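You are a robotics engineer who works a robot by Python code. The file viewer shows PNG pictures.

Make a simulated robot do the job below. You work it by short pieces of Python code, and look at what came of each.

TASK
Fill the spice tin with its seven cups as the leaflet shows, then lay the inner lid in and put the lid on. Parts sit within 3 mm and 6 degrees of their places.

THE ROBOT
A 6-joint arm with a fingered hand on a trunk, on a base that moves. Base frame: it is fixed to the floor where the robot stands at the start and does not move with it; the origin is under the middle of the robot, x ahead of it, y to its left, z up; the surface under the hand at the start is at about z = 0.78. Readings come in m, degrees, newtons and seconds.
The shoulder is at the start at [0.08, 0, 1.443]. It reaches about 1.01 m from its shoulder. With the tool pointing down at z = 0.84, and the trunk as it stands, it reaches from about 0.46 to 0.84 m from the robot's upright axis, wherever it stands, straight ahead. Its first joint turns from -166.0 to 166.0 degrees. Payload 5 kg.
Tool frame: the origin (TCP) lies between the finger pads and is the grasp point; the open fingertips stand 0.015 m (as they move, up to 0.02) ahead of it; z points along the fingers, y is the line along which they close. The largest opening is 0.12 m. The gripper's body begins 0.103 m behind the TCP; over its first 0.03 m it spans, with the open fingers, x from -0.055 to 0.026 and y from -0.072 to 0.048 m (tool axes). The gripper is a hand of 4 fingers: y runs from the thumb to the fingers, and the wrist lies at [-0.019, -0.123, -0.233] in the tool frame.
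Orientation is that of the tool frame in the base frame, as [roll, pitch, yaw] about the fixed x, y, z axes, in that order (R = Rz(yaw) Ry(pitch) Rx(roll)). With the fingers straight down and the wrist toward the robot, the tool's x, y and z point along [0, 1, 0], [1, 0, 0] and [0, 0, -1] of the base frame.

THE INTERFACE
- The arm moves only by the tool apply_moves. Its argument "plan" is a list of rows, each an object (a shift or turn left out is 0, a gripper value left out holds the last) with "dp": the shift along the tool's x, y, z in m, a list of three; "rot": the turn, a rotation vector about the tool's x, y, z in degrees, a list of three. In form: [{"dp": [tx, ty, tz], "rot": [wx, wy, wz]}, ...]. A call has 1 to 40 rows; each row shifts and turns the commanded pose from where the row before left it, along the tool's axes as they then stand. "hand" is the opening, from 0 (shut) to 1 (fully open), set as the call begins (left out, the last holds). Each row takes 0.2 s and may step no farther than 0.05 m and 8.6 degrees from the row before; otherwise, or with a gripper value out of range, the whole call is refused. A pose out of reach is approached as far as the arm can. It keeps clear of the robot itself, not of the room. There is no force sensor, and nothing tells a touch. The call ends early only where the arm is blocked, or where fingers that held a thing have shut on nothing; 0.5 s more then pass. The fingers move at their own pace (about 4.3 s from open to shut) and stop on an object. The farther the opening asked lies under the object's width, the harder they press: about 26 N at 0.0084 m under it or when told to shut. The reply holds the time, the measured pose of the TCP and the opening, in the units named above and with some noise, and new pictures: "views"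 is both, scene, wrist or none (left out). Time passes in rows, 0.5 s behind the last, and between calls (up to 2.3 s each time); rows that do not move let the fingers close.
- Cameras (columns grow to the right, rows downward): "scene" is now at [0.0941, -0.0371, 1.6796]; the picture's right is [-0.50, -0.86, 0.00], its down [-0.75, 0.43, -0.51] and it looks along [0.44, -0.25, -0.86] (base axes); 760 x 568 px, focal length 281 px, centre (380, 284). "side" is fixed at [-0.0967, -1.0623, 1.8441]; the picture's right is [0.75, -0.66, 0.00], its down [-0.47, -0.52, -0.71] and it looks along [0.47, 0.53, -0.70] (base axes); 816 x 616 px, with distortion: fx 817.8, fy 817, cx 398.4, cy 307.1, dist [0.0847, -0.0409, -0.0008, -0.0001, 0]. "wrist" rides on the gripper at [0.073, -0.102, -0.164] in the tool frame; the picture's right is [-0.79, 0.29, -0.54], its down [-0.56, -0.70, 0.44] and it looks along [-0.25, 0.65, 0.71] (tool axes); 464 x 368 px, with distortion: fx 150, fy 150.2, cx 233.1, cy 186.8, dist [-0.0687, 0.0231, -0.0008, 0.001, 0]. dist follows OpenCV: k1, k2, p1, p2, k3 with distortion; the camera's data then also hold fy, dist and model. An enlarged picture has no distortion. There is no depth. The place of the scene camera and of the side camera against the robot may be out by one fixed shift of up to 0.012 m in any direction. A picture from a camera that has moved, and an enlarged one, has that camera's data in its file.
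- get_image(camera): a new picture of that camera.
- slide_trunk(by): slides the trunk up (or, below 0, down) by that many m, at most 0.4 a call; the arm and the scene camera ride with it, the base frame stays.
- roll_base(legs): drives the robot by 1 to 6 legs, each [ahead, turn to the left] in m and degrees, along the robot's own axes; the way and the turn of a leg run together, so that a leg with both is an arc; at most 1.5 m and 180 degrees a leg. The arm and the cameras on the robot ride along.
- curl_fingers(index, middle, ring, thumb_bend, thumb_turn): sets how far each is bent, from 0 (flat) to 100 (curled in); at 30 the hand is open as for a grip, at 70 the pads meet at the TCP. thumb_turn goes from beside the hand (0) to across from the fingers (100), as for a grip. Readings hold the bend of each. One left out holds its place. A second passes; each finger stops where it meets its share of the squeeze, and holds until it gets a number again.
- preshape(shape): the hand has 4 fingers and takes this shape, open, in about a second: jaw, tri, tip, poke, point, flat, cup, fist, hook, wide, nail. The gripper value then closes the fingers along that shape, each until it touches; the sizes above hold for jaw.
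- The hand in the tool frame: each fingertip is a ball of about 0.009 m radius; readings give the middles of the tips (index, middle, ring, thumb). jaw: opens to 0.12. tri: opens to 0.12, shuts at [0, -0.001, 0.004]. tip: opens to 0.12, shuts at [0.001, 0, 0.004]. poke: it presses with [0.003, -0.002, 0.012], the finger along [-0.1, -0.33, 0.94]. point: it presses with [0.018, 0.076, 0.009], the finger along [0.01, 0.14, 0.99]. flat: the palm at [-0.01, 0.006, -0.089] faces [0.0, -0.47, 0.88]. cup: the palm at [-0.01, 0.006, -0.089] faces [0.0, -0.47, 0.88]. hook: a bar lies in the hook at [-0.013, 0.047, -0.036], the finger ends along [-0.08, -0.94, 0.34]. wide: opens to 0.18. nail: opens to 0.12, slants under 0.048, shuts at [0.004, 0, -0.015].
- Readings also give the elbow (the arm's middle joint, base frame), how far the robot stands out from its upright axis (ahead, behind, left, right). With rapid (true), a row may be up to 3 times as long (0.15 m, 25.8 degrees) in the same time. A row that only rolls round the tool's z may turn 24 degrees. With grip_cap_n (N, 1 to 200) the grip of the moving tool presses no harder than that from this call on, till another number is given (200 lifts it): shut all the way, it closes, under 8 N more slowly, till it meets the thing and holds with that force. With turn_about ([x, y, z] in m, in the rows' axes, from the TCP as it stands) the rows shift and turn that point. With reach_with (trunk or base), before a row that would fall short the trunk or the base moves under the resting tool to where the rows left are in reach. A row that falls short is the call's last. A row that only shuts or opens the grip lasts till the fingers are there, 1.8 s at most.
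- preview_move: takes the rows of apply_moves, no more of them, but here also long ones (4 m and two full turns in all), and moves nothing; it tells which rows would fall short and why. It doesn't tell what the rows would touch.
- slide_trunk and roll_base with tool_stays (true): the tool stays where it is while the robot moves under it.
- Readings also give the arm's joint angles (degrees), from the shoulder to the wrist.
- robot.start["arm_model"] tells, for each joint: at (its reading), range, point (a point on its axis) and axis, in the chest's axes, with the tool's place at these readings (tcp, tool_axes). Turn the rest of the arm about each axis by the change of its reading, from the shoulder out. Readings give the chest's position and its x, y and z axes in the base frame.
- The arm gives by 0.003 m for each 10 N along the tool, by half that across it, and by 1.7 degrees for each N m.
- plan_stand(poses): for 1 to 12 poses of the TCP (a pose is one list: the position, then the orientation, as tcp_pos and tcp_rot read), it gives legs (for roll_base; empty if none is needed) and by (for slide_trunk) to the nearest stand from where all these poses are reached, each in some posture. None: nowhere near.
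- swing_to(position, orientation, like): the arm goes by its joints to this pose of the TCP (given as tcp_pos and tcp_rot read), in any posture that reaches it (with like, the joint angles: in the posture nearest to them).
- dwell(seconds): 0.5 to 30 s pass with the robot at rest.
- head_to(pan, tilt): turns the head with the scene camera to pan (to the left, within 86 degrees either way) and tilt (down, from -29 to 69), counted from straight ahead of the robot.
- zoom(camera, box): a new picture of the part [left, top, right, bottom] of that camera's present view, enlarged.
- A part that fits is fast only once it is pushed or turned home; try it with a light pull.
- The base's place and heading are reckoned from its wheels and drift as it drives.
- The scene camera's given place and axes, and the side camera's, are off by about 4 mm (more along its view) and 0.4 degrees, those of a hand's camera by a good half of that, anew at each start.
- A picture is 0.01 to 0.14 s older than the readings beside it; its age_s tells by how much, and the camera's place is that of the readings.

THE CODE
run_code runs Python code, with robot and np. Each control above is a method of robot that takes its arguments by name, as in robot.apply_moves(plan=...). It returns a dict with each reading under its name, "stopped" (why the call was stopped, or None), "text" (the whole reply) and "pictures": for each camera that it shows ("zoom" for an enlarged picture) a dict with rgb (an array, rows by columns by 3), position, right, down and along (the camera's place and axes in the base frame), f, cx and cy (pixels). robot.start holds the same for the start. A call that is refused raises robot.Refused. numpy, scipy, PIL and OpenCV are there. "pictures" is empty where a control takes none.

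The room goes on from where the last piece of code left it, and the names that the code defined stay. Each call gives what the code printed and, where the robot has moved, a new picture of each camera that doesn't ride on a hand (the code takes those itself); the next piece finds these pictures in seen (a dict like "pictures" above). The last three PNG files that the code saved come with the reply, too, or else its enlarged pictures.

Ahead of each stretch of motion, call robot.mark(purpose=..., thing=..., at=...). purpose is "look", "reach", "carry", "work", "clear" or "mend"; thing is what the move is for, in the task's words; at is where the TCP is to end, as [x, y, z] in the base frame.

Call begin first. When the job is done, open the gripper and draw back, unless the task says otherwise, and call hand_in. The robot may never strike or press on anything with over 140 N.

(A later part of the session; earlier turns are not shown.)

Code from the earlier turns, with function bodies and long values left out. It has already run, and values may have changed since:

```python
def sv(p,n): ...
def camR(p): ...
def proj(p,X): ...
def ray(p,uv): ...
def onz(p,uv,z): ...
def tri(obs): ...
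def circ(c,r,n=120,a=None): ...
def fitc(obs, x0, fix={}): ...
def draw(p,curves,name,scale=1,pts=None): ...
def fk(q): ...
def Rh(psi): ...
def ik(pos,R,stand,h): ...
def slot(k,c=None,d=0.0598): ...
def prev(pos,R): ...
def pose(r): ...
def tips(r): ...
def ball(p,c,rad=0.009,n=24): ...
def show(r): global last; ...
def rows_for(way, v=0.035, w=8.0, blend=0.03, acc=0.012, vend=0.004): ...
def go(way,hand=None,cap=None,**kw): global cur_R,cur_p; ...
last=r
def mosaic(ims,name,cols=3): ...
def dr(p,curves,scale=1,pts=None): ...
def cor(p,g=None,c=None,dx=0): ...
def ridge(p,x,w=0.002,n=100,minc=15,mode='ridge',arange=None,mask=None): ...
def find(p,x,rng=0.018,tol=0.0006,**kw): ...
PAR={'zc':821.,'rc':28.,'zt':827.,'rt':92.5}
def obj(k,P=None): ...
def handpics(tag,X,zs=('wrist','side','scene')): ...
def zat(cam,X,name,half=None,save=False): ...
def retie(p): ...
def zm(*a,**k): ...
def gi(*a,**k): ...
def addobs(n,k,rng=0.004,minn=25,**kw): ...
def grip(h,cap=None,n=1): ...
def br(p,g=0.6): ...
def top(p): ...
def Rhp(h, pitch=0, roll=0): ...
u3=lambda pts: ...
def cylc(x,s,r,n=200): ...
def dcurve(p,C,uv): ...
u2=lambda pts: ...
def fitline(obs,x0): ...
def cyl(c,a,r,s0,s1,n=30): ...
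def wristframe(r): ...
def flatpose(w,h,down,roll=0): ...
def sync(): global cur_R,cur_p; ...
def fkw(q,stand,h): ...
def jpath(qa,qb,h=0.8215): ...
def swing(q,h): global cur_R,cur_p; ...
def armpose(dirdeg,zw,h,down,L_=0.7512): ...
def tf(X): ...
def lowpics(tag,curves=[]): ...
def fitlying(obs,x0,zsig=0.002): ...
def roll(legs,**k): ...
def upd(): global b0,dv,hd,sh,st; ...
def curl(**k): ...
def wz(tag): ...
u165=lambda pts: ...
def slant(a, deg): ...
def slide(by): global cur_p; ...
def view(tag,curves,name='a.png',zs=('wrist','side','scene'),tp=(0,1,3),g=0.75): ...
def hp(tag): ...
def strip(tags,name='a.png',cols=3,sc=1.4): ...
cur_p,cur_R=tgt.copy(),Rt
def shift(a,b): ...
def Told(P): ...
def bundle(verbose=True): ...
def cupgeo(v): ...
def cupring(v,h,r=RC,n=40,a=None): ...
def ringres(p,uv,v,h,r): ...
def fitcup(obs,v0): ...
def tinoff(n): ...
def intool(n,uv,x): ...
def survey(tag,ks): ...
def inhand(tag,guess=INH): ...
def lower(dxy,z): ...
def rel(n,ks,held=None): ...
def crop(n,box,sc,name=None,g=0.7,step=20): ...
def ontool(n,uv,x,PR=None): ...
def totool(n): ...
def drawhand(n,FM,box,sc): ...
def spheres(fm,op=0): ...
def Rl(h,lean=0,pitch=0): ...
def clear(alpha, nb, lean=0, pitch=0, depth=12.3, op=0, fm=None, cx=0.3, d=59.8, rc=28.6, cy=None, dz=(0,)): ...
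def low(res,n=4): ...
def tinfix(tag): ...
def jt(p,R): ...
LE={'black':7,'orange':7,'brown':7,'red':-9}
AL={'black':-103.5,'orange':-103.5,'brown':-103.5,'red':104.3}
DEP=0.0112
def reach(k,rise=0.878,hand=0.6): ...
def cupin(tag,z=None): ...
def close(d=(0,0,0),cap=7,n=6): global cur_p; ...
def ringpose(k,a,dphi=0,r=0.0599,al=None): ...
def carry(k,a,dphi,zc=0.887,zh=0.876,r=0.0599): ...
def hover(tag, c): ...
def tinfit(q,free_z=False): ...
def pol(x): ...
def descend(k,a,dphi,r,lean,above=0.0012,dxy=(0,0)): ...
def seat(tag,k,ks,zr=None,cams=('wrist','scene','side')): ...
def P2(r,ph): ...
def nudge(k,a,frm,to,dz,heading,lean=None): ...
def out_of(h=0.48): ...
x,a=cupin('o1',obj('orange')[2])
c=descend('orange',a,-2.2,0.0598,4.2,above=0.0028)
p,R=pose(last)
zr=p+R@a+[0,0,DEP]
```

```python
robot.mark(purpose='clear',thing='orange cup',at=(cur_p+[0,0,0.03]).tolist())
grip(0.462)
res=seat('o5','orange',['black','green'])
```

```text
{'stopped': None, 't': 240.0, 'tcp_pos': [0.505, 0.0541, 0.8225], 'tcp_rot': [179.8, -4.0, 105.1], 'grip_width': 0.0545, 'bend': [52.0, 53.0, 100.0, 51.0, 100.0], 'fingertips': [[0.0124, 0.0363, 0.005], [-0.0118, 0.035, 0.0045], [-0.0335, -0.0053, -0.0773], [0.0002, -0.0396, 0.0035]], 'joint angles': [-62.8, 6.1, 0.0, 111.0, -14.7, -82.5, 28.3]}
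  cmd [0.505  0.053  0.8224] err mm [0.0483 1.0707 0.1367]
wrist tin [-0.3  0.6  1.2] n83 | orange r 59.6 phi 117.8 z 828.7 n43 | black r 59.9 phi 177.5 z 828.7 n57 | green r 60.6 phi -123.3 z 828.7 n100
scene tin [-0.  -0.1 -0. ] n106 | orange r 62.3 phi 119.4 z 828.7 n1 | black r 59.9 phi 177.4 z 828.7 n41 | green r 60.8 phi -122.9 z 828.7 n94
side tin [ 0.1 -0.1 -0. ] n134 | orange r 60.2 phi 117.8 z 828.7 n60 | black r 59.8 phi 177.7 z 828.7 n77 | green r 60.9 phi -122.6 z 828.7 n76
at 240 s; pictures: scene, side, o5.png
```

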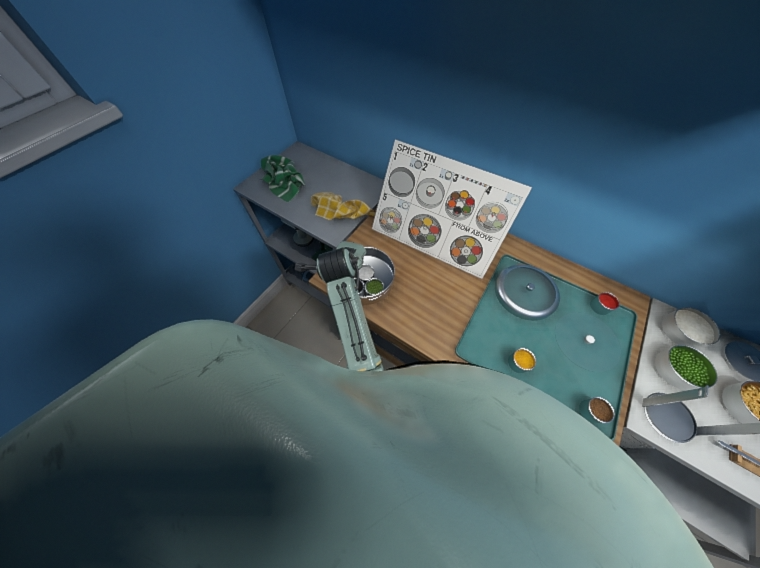

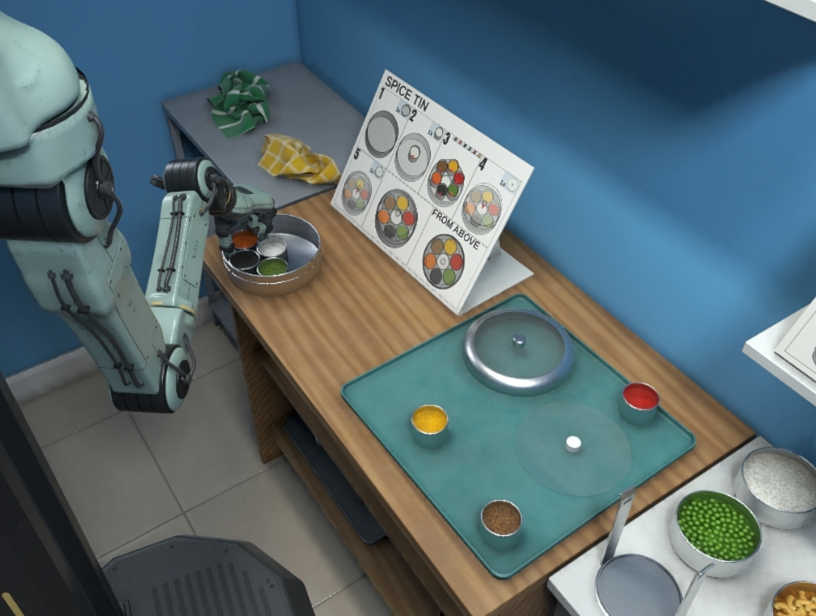

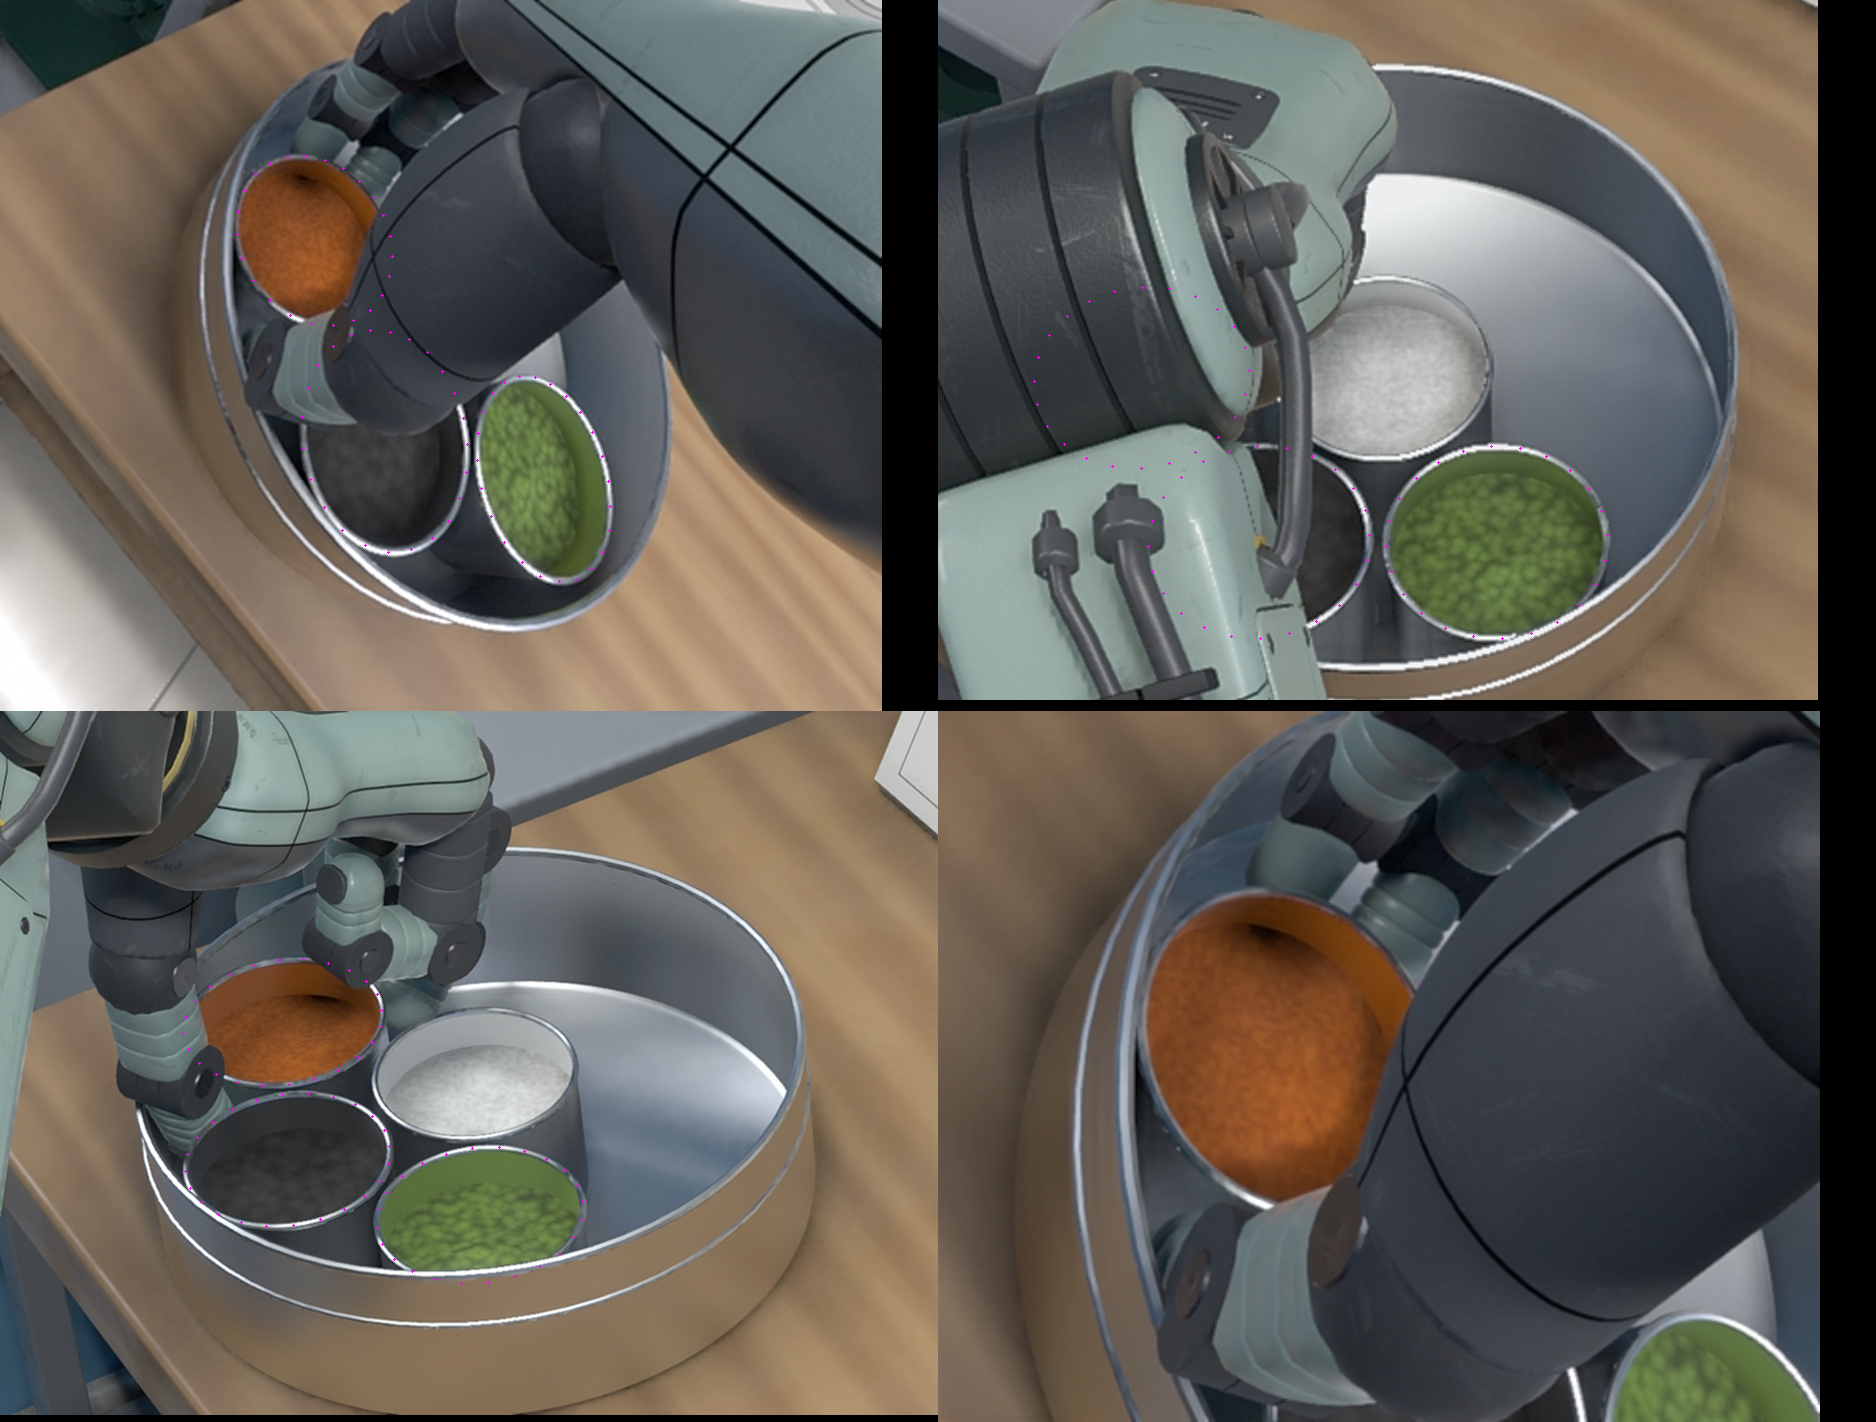

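```python
out_of(None)
res=seat('o6','orange',[],cams=('side',))
PAR['brownx']-=2.8; PAR['browny']-=0.3
reach('brown')
out=survey('s13',['white','green','black','orange'])
x,a=cupin('b0',obj('brown')[2]); print(obj('brown'))
strip(['b0'],'a.png',1,2)
```

```text
4 rows
{'stopped': None, 't': 241.3, 'tcp_pos': [0.5041, 0.0555, 0.8468], 'tcp_rot': [179.7, -4.0, 105.1], 'grip_width': 0.0557, 'bend': [52.0, 52.0, 96.0, 51.0, 100.0], 'fingertips': [[0.0124, 0.0363, 0.005], [-0.0115, 0.0366, 0.0039], [-0.0333, -0.006, -0.068], [0.0, -0.0379, 0.0032]], 'joint angles': [-62.8, 7.4, 0.0, 113.9, -14.6, -86.5, 27.3]}
  cmd [0.505  0.053  0.8494] err mm [-0.8517  2.4707 -2.5633]
side tin [ 0.1 -0.2 -0. ] n143 | orange r 60.2 phi 117.6 z 828.7 n73
27 rows
{'stopped': None, 't': 247.0, 'tcp_pos': [0.4375, -0.6975, 0.8244], 'tcp_rot': [179.8, -5.4, 50.2], 'grip_width': 0.0695, 'bend': [46.0, 46.0, 95.0, 47.0, 100.0], 'fingertips': [[0.0124, 0.0451, 0.0049], [-0.0116, 0.0451, 0.0038], [-0.0332, -0.0094, -0.0652], [-0.0006, -0.0459, 0.0041]], 'joint angles': [41.6, 7.5, 0.0, 109.4, 16.3, -82.8, -15.2]}
  cmd [ 0.4371 -0.6985  0.8228] err mm [0.3956 1.004  1.6122]
tin seen off [-0.08  0.11] 123
tin seen off [-1.48  0.59] 158
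white off slot [ 0.1 -0.5  0. ] r,phi 0.5 -78.3 rms 0.17 [([0.1, -0.4], 60), ([0.1, -0.5], 73)]
green off slot [ 0.1 -1.1 -0.2] r,phi 60.6 -122.9 rms 0.15 [([-0.0, -1.2], 78), ([0.0, -1.1], 93)]
black off slot [ 0.1 -0.4 -0.3] r,phi 59.7 177.4 rms 0.11 [([-0.1, -0.7], 90), ([-0.0, -0.5], 95)]
orange off slot [-0.   0.6 -0.2] r,phi 60.4 117.3 rms 0.18 [([-0.2, 0.4], 100), ([-0.1, 0.5], 98)]
b0 rim [ 436.7 -696.3  829.8   27.9] 55 axis point in tool [-0.1 -1.4  5.8] width 0.0695
[ 0.4367 -0.6971  0.8298  0.0279]
at 247 s; pictures: scene, side, o6.png, a.png
```

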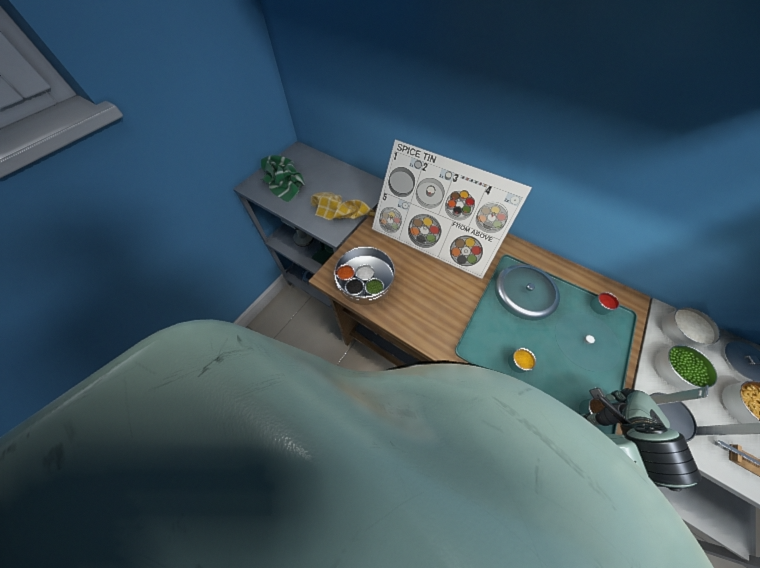

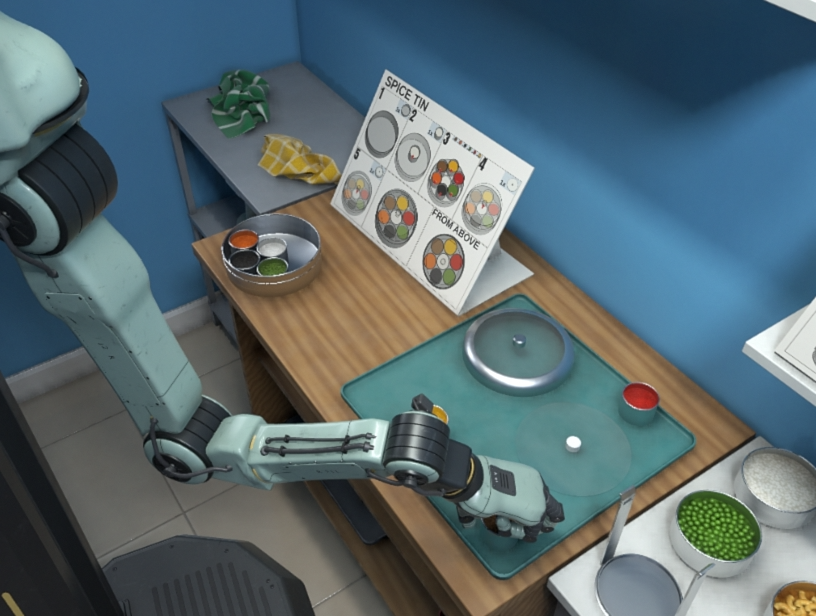

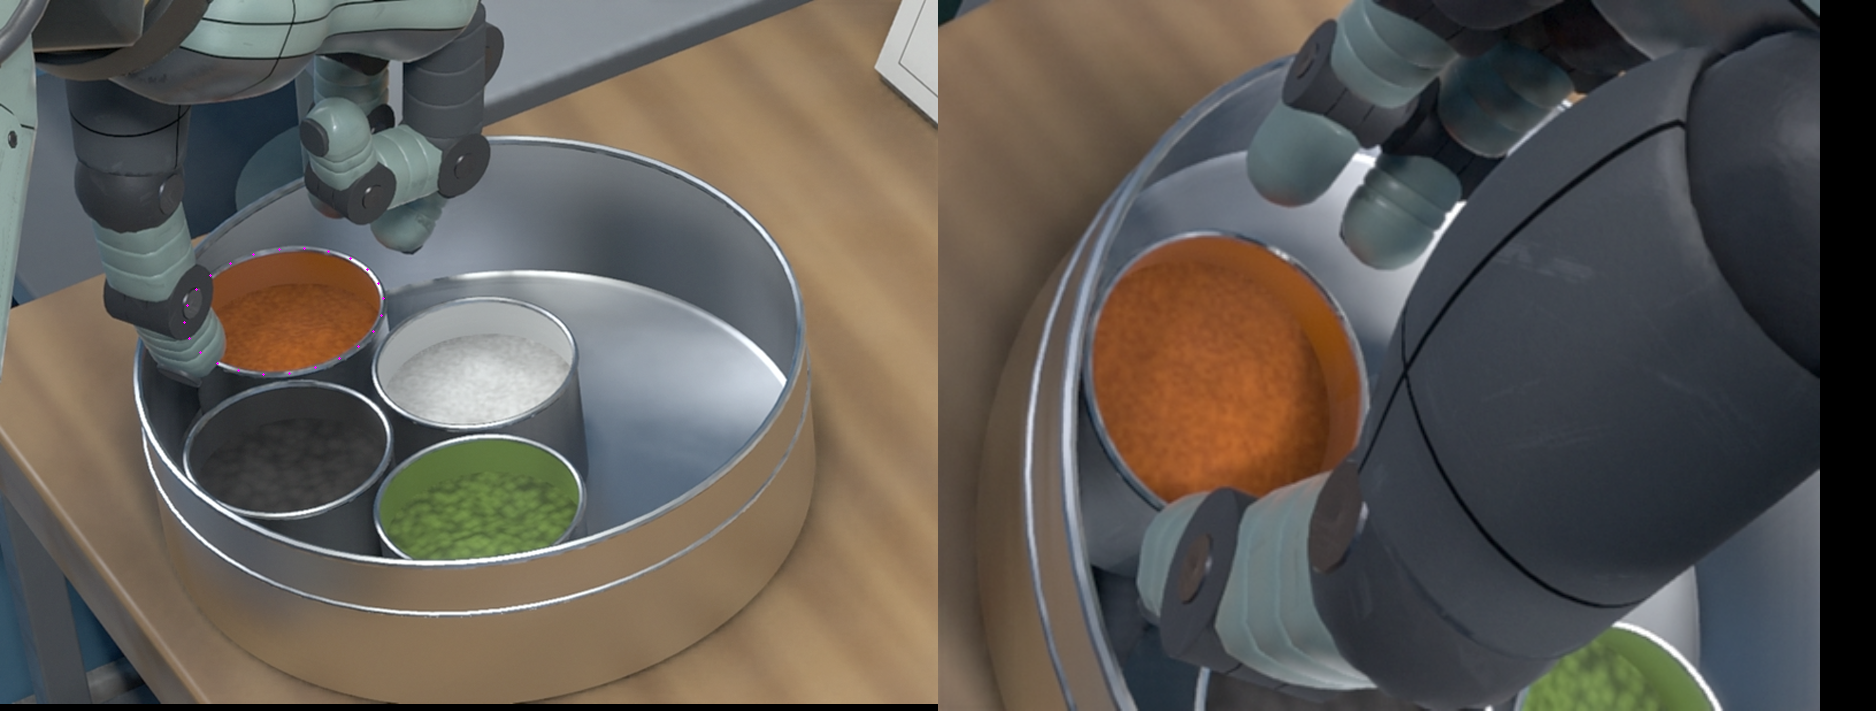

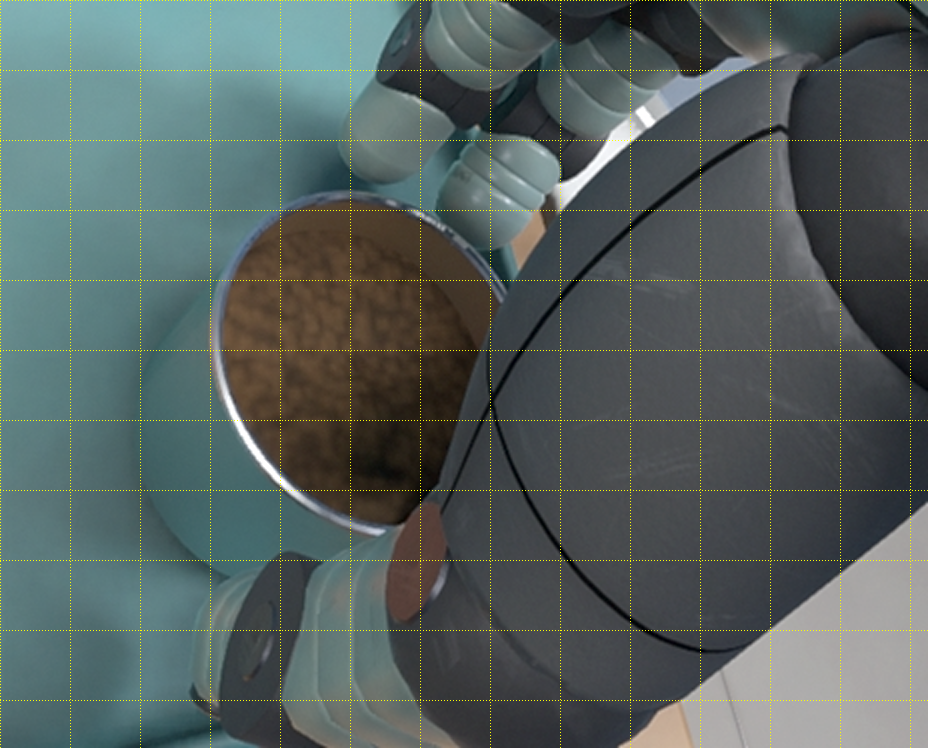

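```python
close((-0.3,-0.2,1.5))
x,a=cupin('b1',obj('brown')[2])
LE['brown']=4.5; AL['brown']=-102.7
g,R,c=ringpose('brown',a,-2.5,0.0595)
for z in (0.822,0.876,0.887): print(jt(np.r_[g[:2],z],R))
strip(['o1','b1'],'a.png',2,2)
```

```text
{'stopped': None, 't': 248.8, 'tcp_pos': [0.4381, -0.697, 0.8221], 'tcp_rot': [179.7, -5.4, 50.2], 'grip_width': 0.0498, 'bend': [54.0, 54.0, 99.0, 53.0, 100.0], 'fingertips': [[0.0121, 0.0335, 0.0051], [-0.0113, 0.0338, 0.0037], [-0.0326, -0.008, -0.0716], [0.0002, -0.0362, 0.0047]], 'joint angles': [41.6, 7.4, 0.0, 109.1, 16.3, -82.5, -15.2]}
  cmd [ 0.4369 -0.6985  0.8213] err mm [1.2483 1.494  0.834 ]
b1 rim [ 438.3 -695.9  829.8   27.9] 49 axis point in tool [ 0.6 -0.6  3.5] width 0.0498
([-68.0, 24.0, 0.0, 86.0, -39.0, -106.0, 86.0], np.float64(0.0))
([-68.0, 26.0, 0.0, 91.0, -41.0, -112.0, 81.0], np.float64(0.0))
([-68.0, 27.0, 0.0, 92.0, -41.0, -113.0, 80.0], np.float64(0.0))
at 249 s; pictures: scene, side, a.png
```

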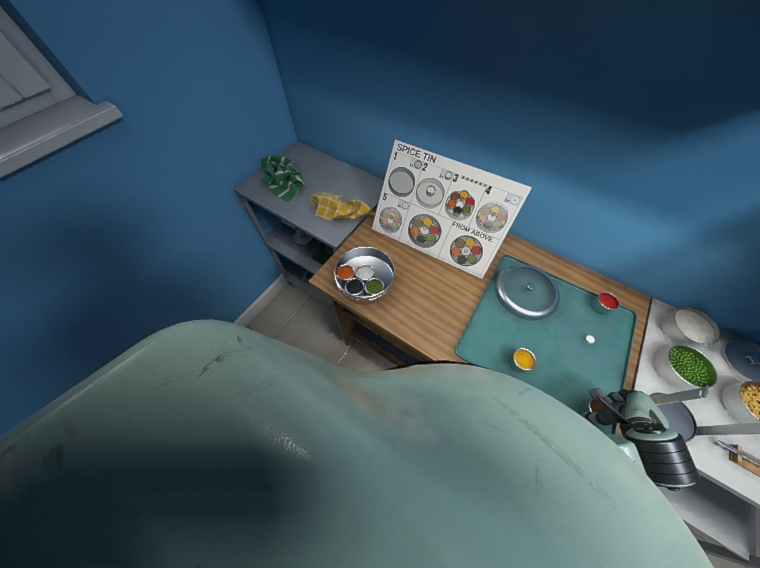

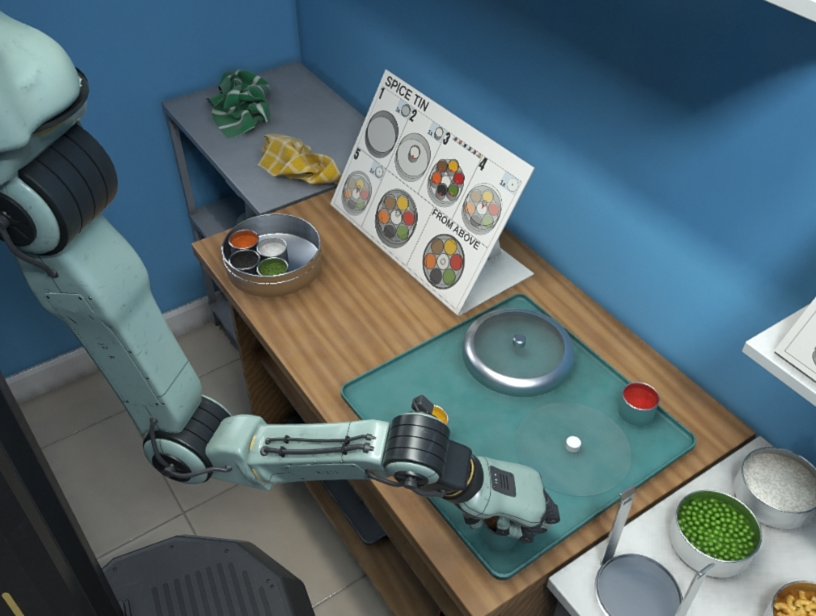

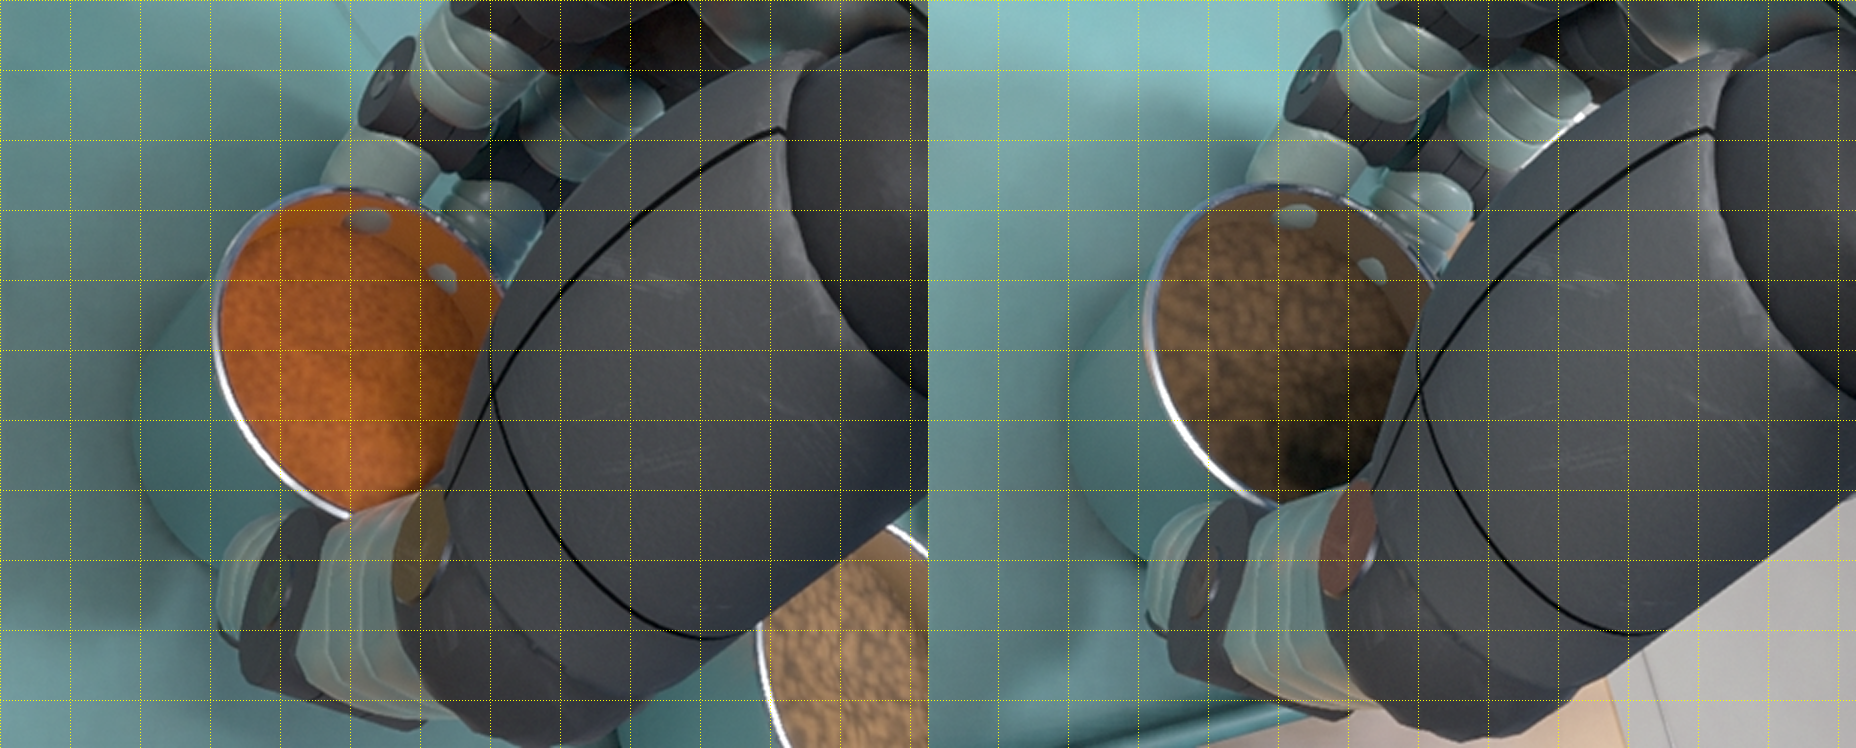

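```python
def carry(k,a,dphi,zc=0.887,zh=0.877,r=0.0599,v=0.024):
    g,R,c=ringpose(k,a,dphi,r)
    robot.mark(purpose='carry',thing=k+' cup',at=ringpose(k,a)[0].tolist())
    way=[(np.r_[cur_p[:2],zc],cur_R),(np.r_[g[:2],zc],R),(np.r_[g[:2],zh],R)]; kw=dict(blend=[0.015,0.02],acc=0.006,vend=0.002)
    while len(rows_for(way,v=v,**kw)[0])>40: v+=0.0005
    go(way,v=v,**kw)
    return g,c
a=np.array([0.0004,-0.0003,0.0042])
g,c=carry('brown',a,-2.5,zc=0.886,r=0.0597)
hover('b2',c); strip(['b1','b2'],'a.png',2,2)
```

```text
40 rows
{'stopped': None, 't': 257.3, 'tcp_pos': [0.5656, 0.0516, 0.8768], 'tcp_rot': [179.7, -4.6, 42.8], 'grip_width': 0.0498, 'bend': [54.0, 54.0, 100.0, 54.0, 100.0], 'fingertips': [[0.0115, 0.0326, 0.0053], [-0.0115, 0.0332, 0.003], [-0.0332, -0.0044, -0.0779], [0.0014, -0.0365, 0.0042]], 'joint angles': [-68.2, 26.5, 0.0, 90.8, -41.1, -112.0, 81.0]}
  cmd [0.5645 0.0502 0.877 ] err mm [ 1.0945  1.3768 -0.2   ]
tin seen off by [ 0.14  0.36 -1.1 ] 104 0.16
b2 rim [565.1  51.8 883.8  27.9] 33 axis point in tool [-0.5 -0.5  4.1] width 0.0498
wrist off aim [0.2 0.5] r 60.2 phi 55.6 z 884.9
reading off aim [0.3 0.9] r 60.6 phi 55.7 z 883.8
side off aim [-1.5 -2.6] r 56.7 phi 55.3 z 884.9 20 | tin moved [ 0.2 -0.2] 104
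scene off aim [0.9 1. ] r 61.1 phi 55.3 z 884.9 26 | tin moved [ 0.2 -0. ] 92
both off aim [2.8 3. ] r 63.8 phi 54.9 z 880.4 0.75
at 257 s; pictures: scene, side, b2.png, a.png
```

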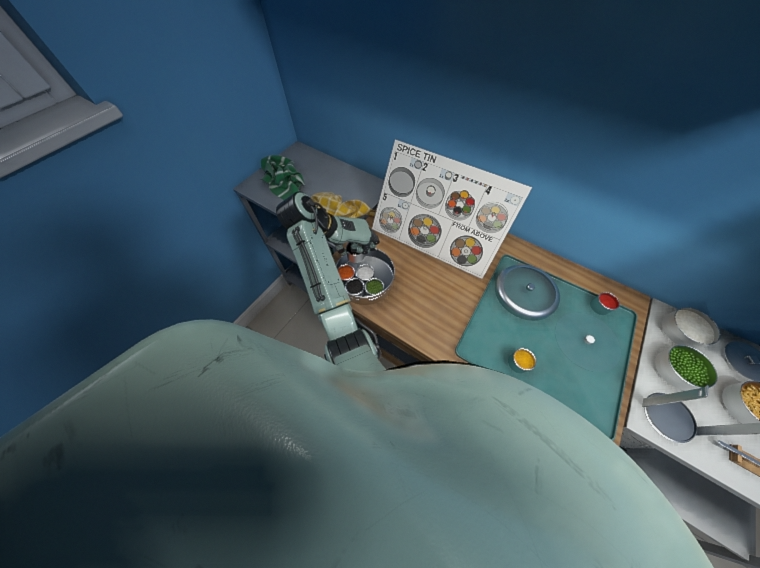

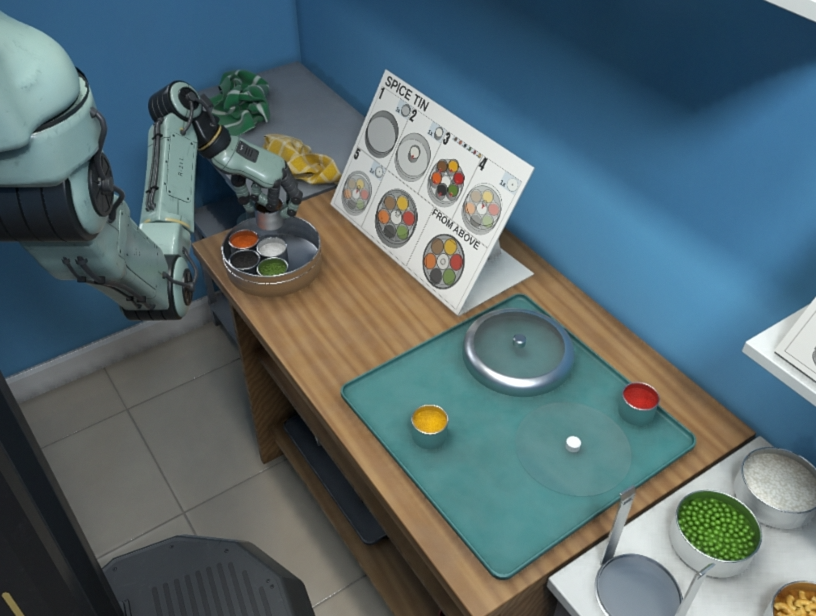

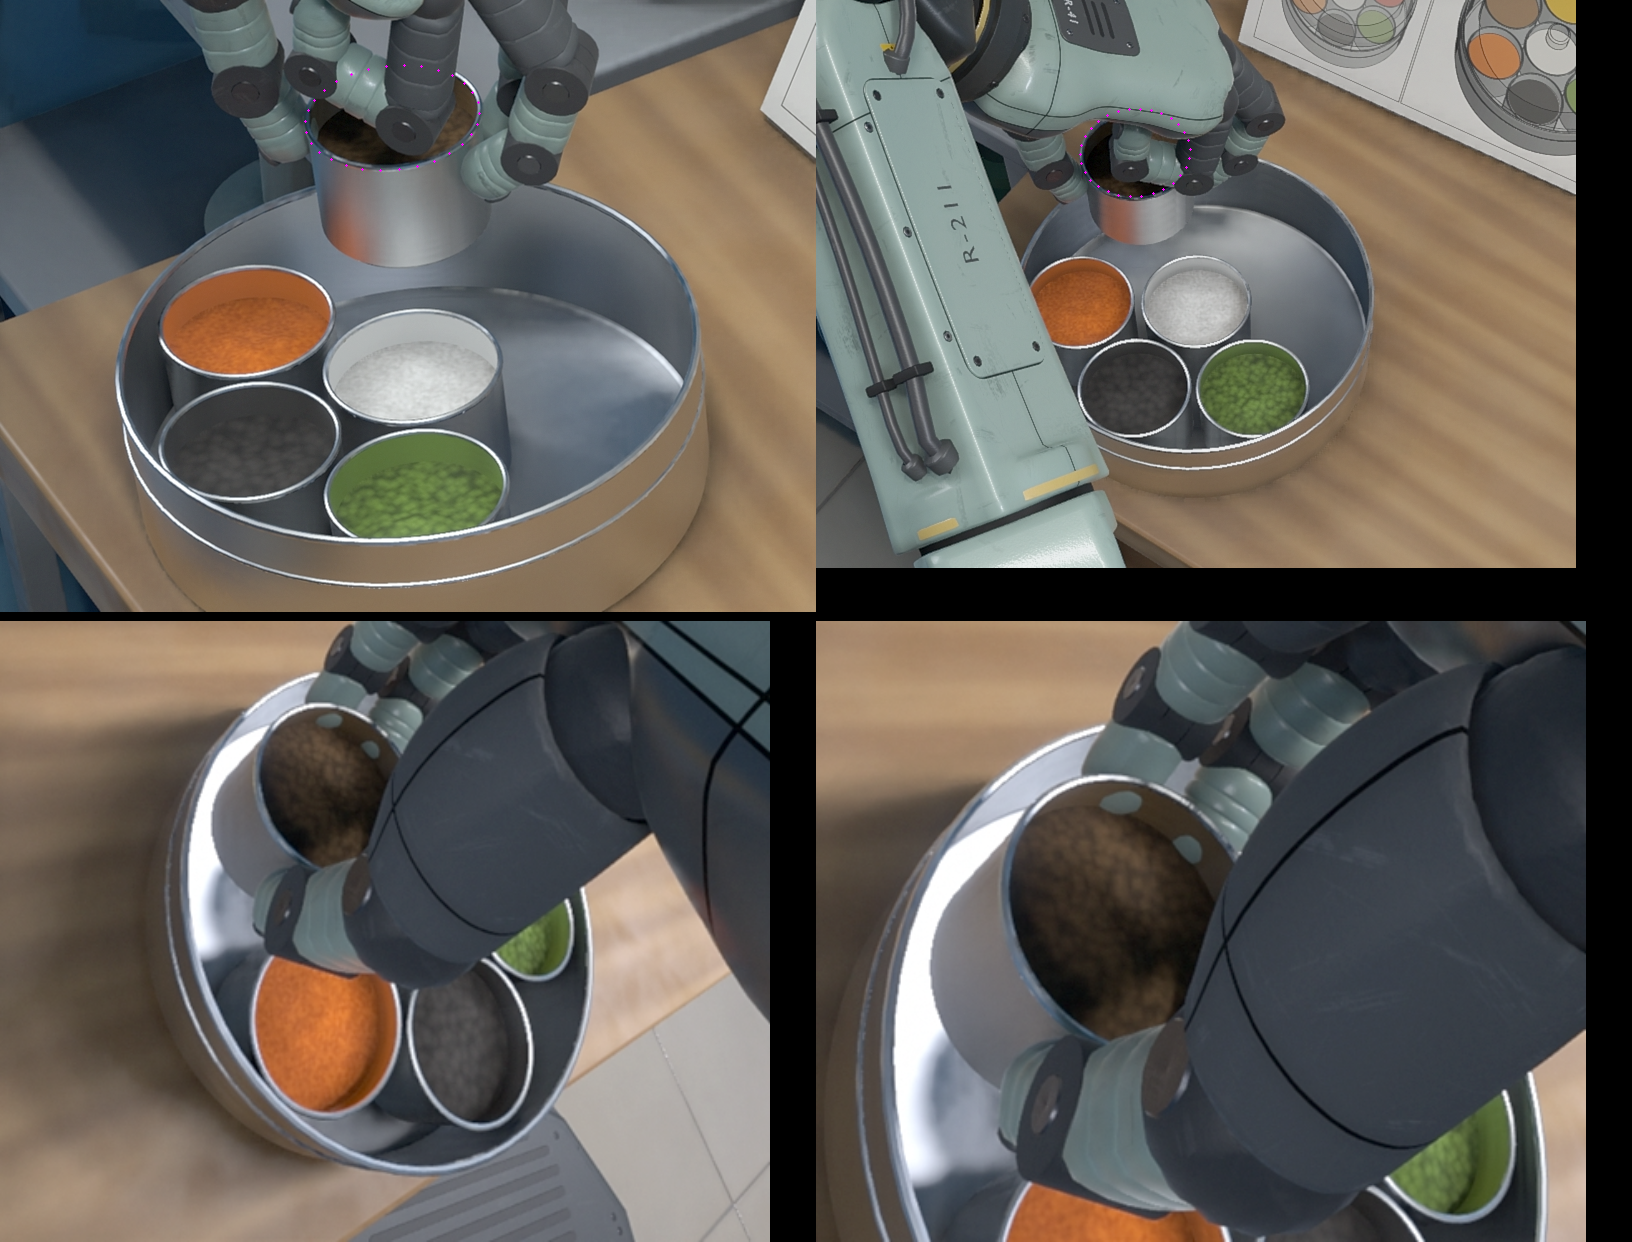

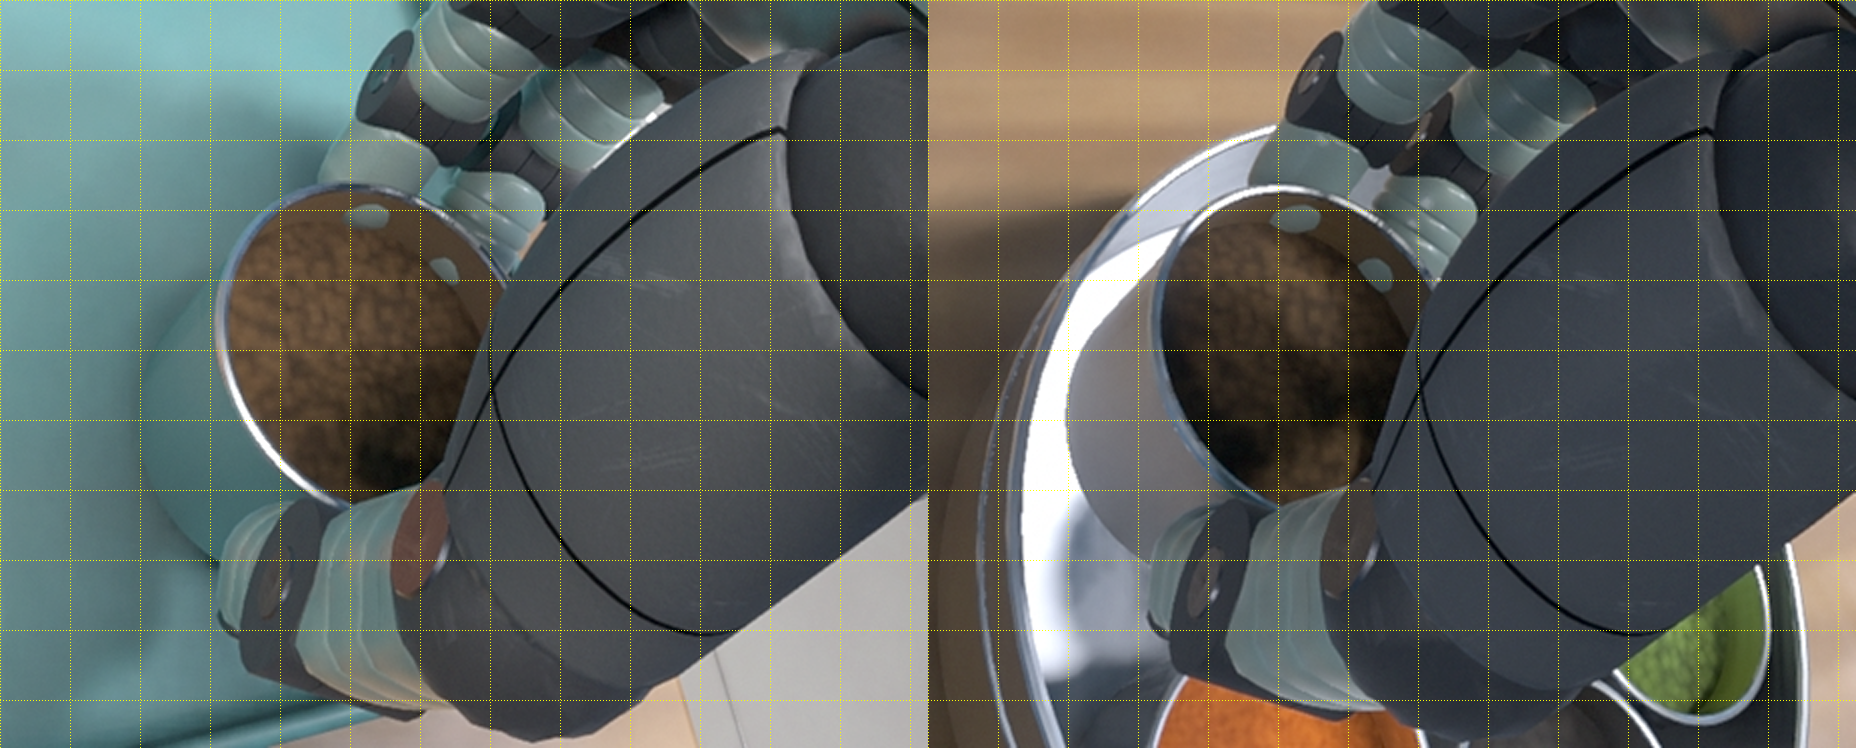

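```python
a=np.array([-0.0004,-0.0005,0.0042])
c=descend('brown',a,-2.2,0.0592,4.0,above=0.0022)
p,R=pose(last); zr=p+R@a+[0,0,DEP]; print(zr)
res=seat('b3','brown',['orange','white'],zr)
```

```text
9 rows
{'stopped': None, 't': 259.3, 'tcp_pos': [0.566, 0.052, 0.824], 'tcp_rot': [179.8, -4.1, 43.2], 'grip_width': 0.0498, 'bend': [54.0, 54.0, 100.0, 53.0, 100.0], 'fingertips': [[0.0115, 0.0326, 0.0053], [-0.0115, 0.0332, 0.003], [-0.0332, -0.0044, -0.0779], [0.0003, -0.0366, 0.004]], 'joint angles': [-68.0, 24.5, 0.0, 84.9, -39.1, -106.0, 85.6]}
  cmd [0.5647 0.0504 0.8239] err mm [1.284  1.5916 0.1015]
[0.5656 0.0523 0.831 ]
wrist tin [ 1.   1.6 -0.1] n112 | brown r 59.4 phi 55.3 z 831.0 n43 | orange r 60.1 phi 118.0 z 828.7 n61 | white r 0.9 phi -167.5 z 828.7 n3
scene tin [ 0.2 -0.  -0. ] n110 | brown r 61.5 phi 54.9 z 831.0 n34 | orange r 60.8 phi 117.6 z 828.7 n80 | white r 0.3 phi -94.5 z 828.7 n42
side tin [ 0.3 -0.3 -0. ] n134 | brown r 60.7 phi 55.4 z 831.0 n45 | orange r 60.4 phi 117.7 z 828.7 n100 | white r 0.4 phi -106.0 z 828.7 n37
at 259 s; pictures: scene, side, b3.png
```

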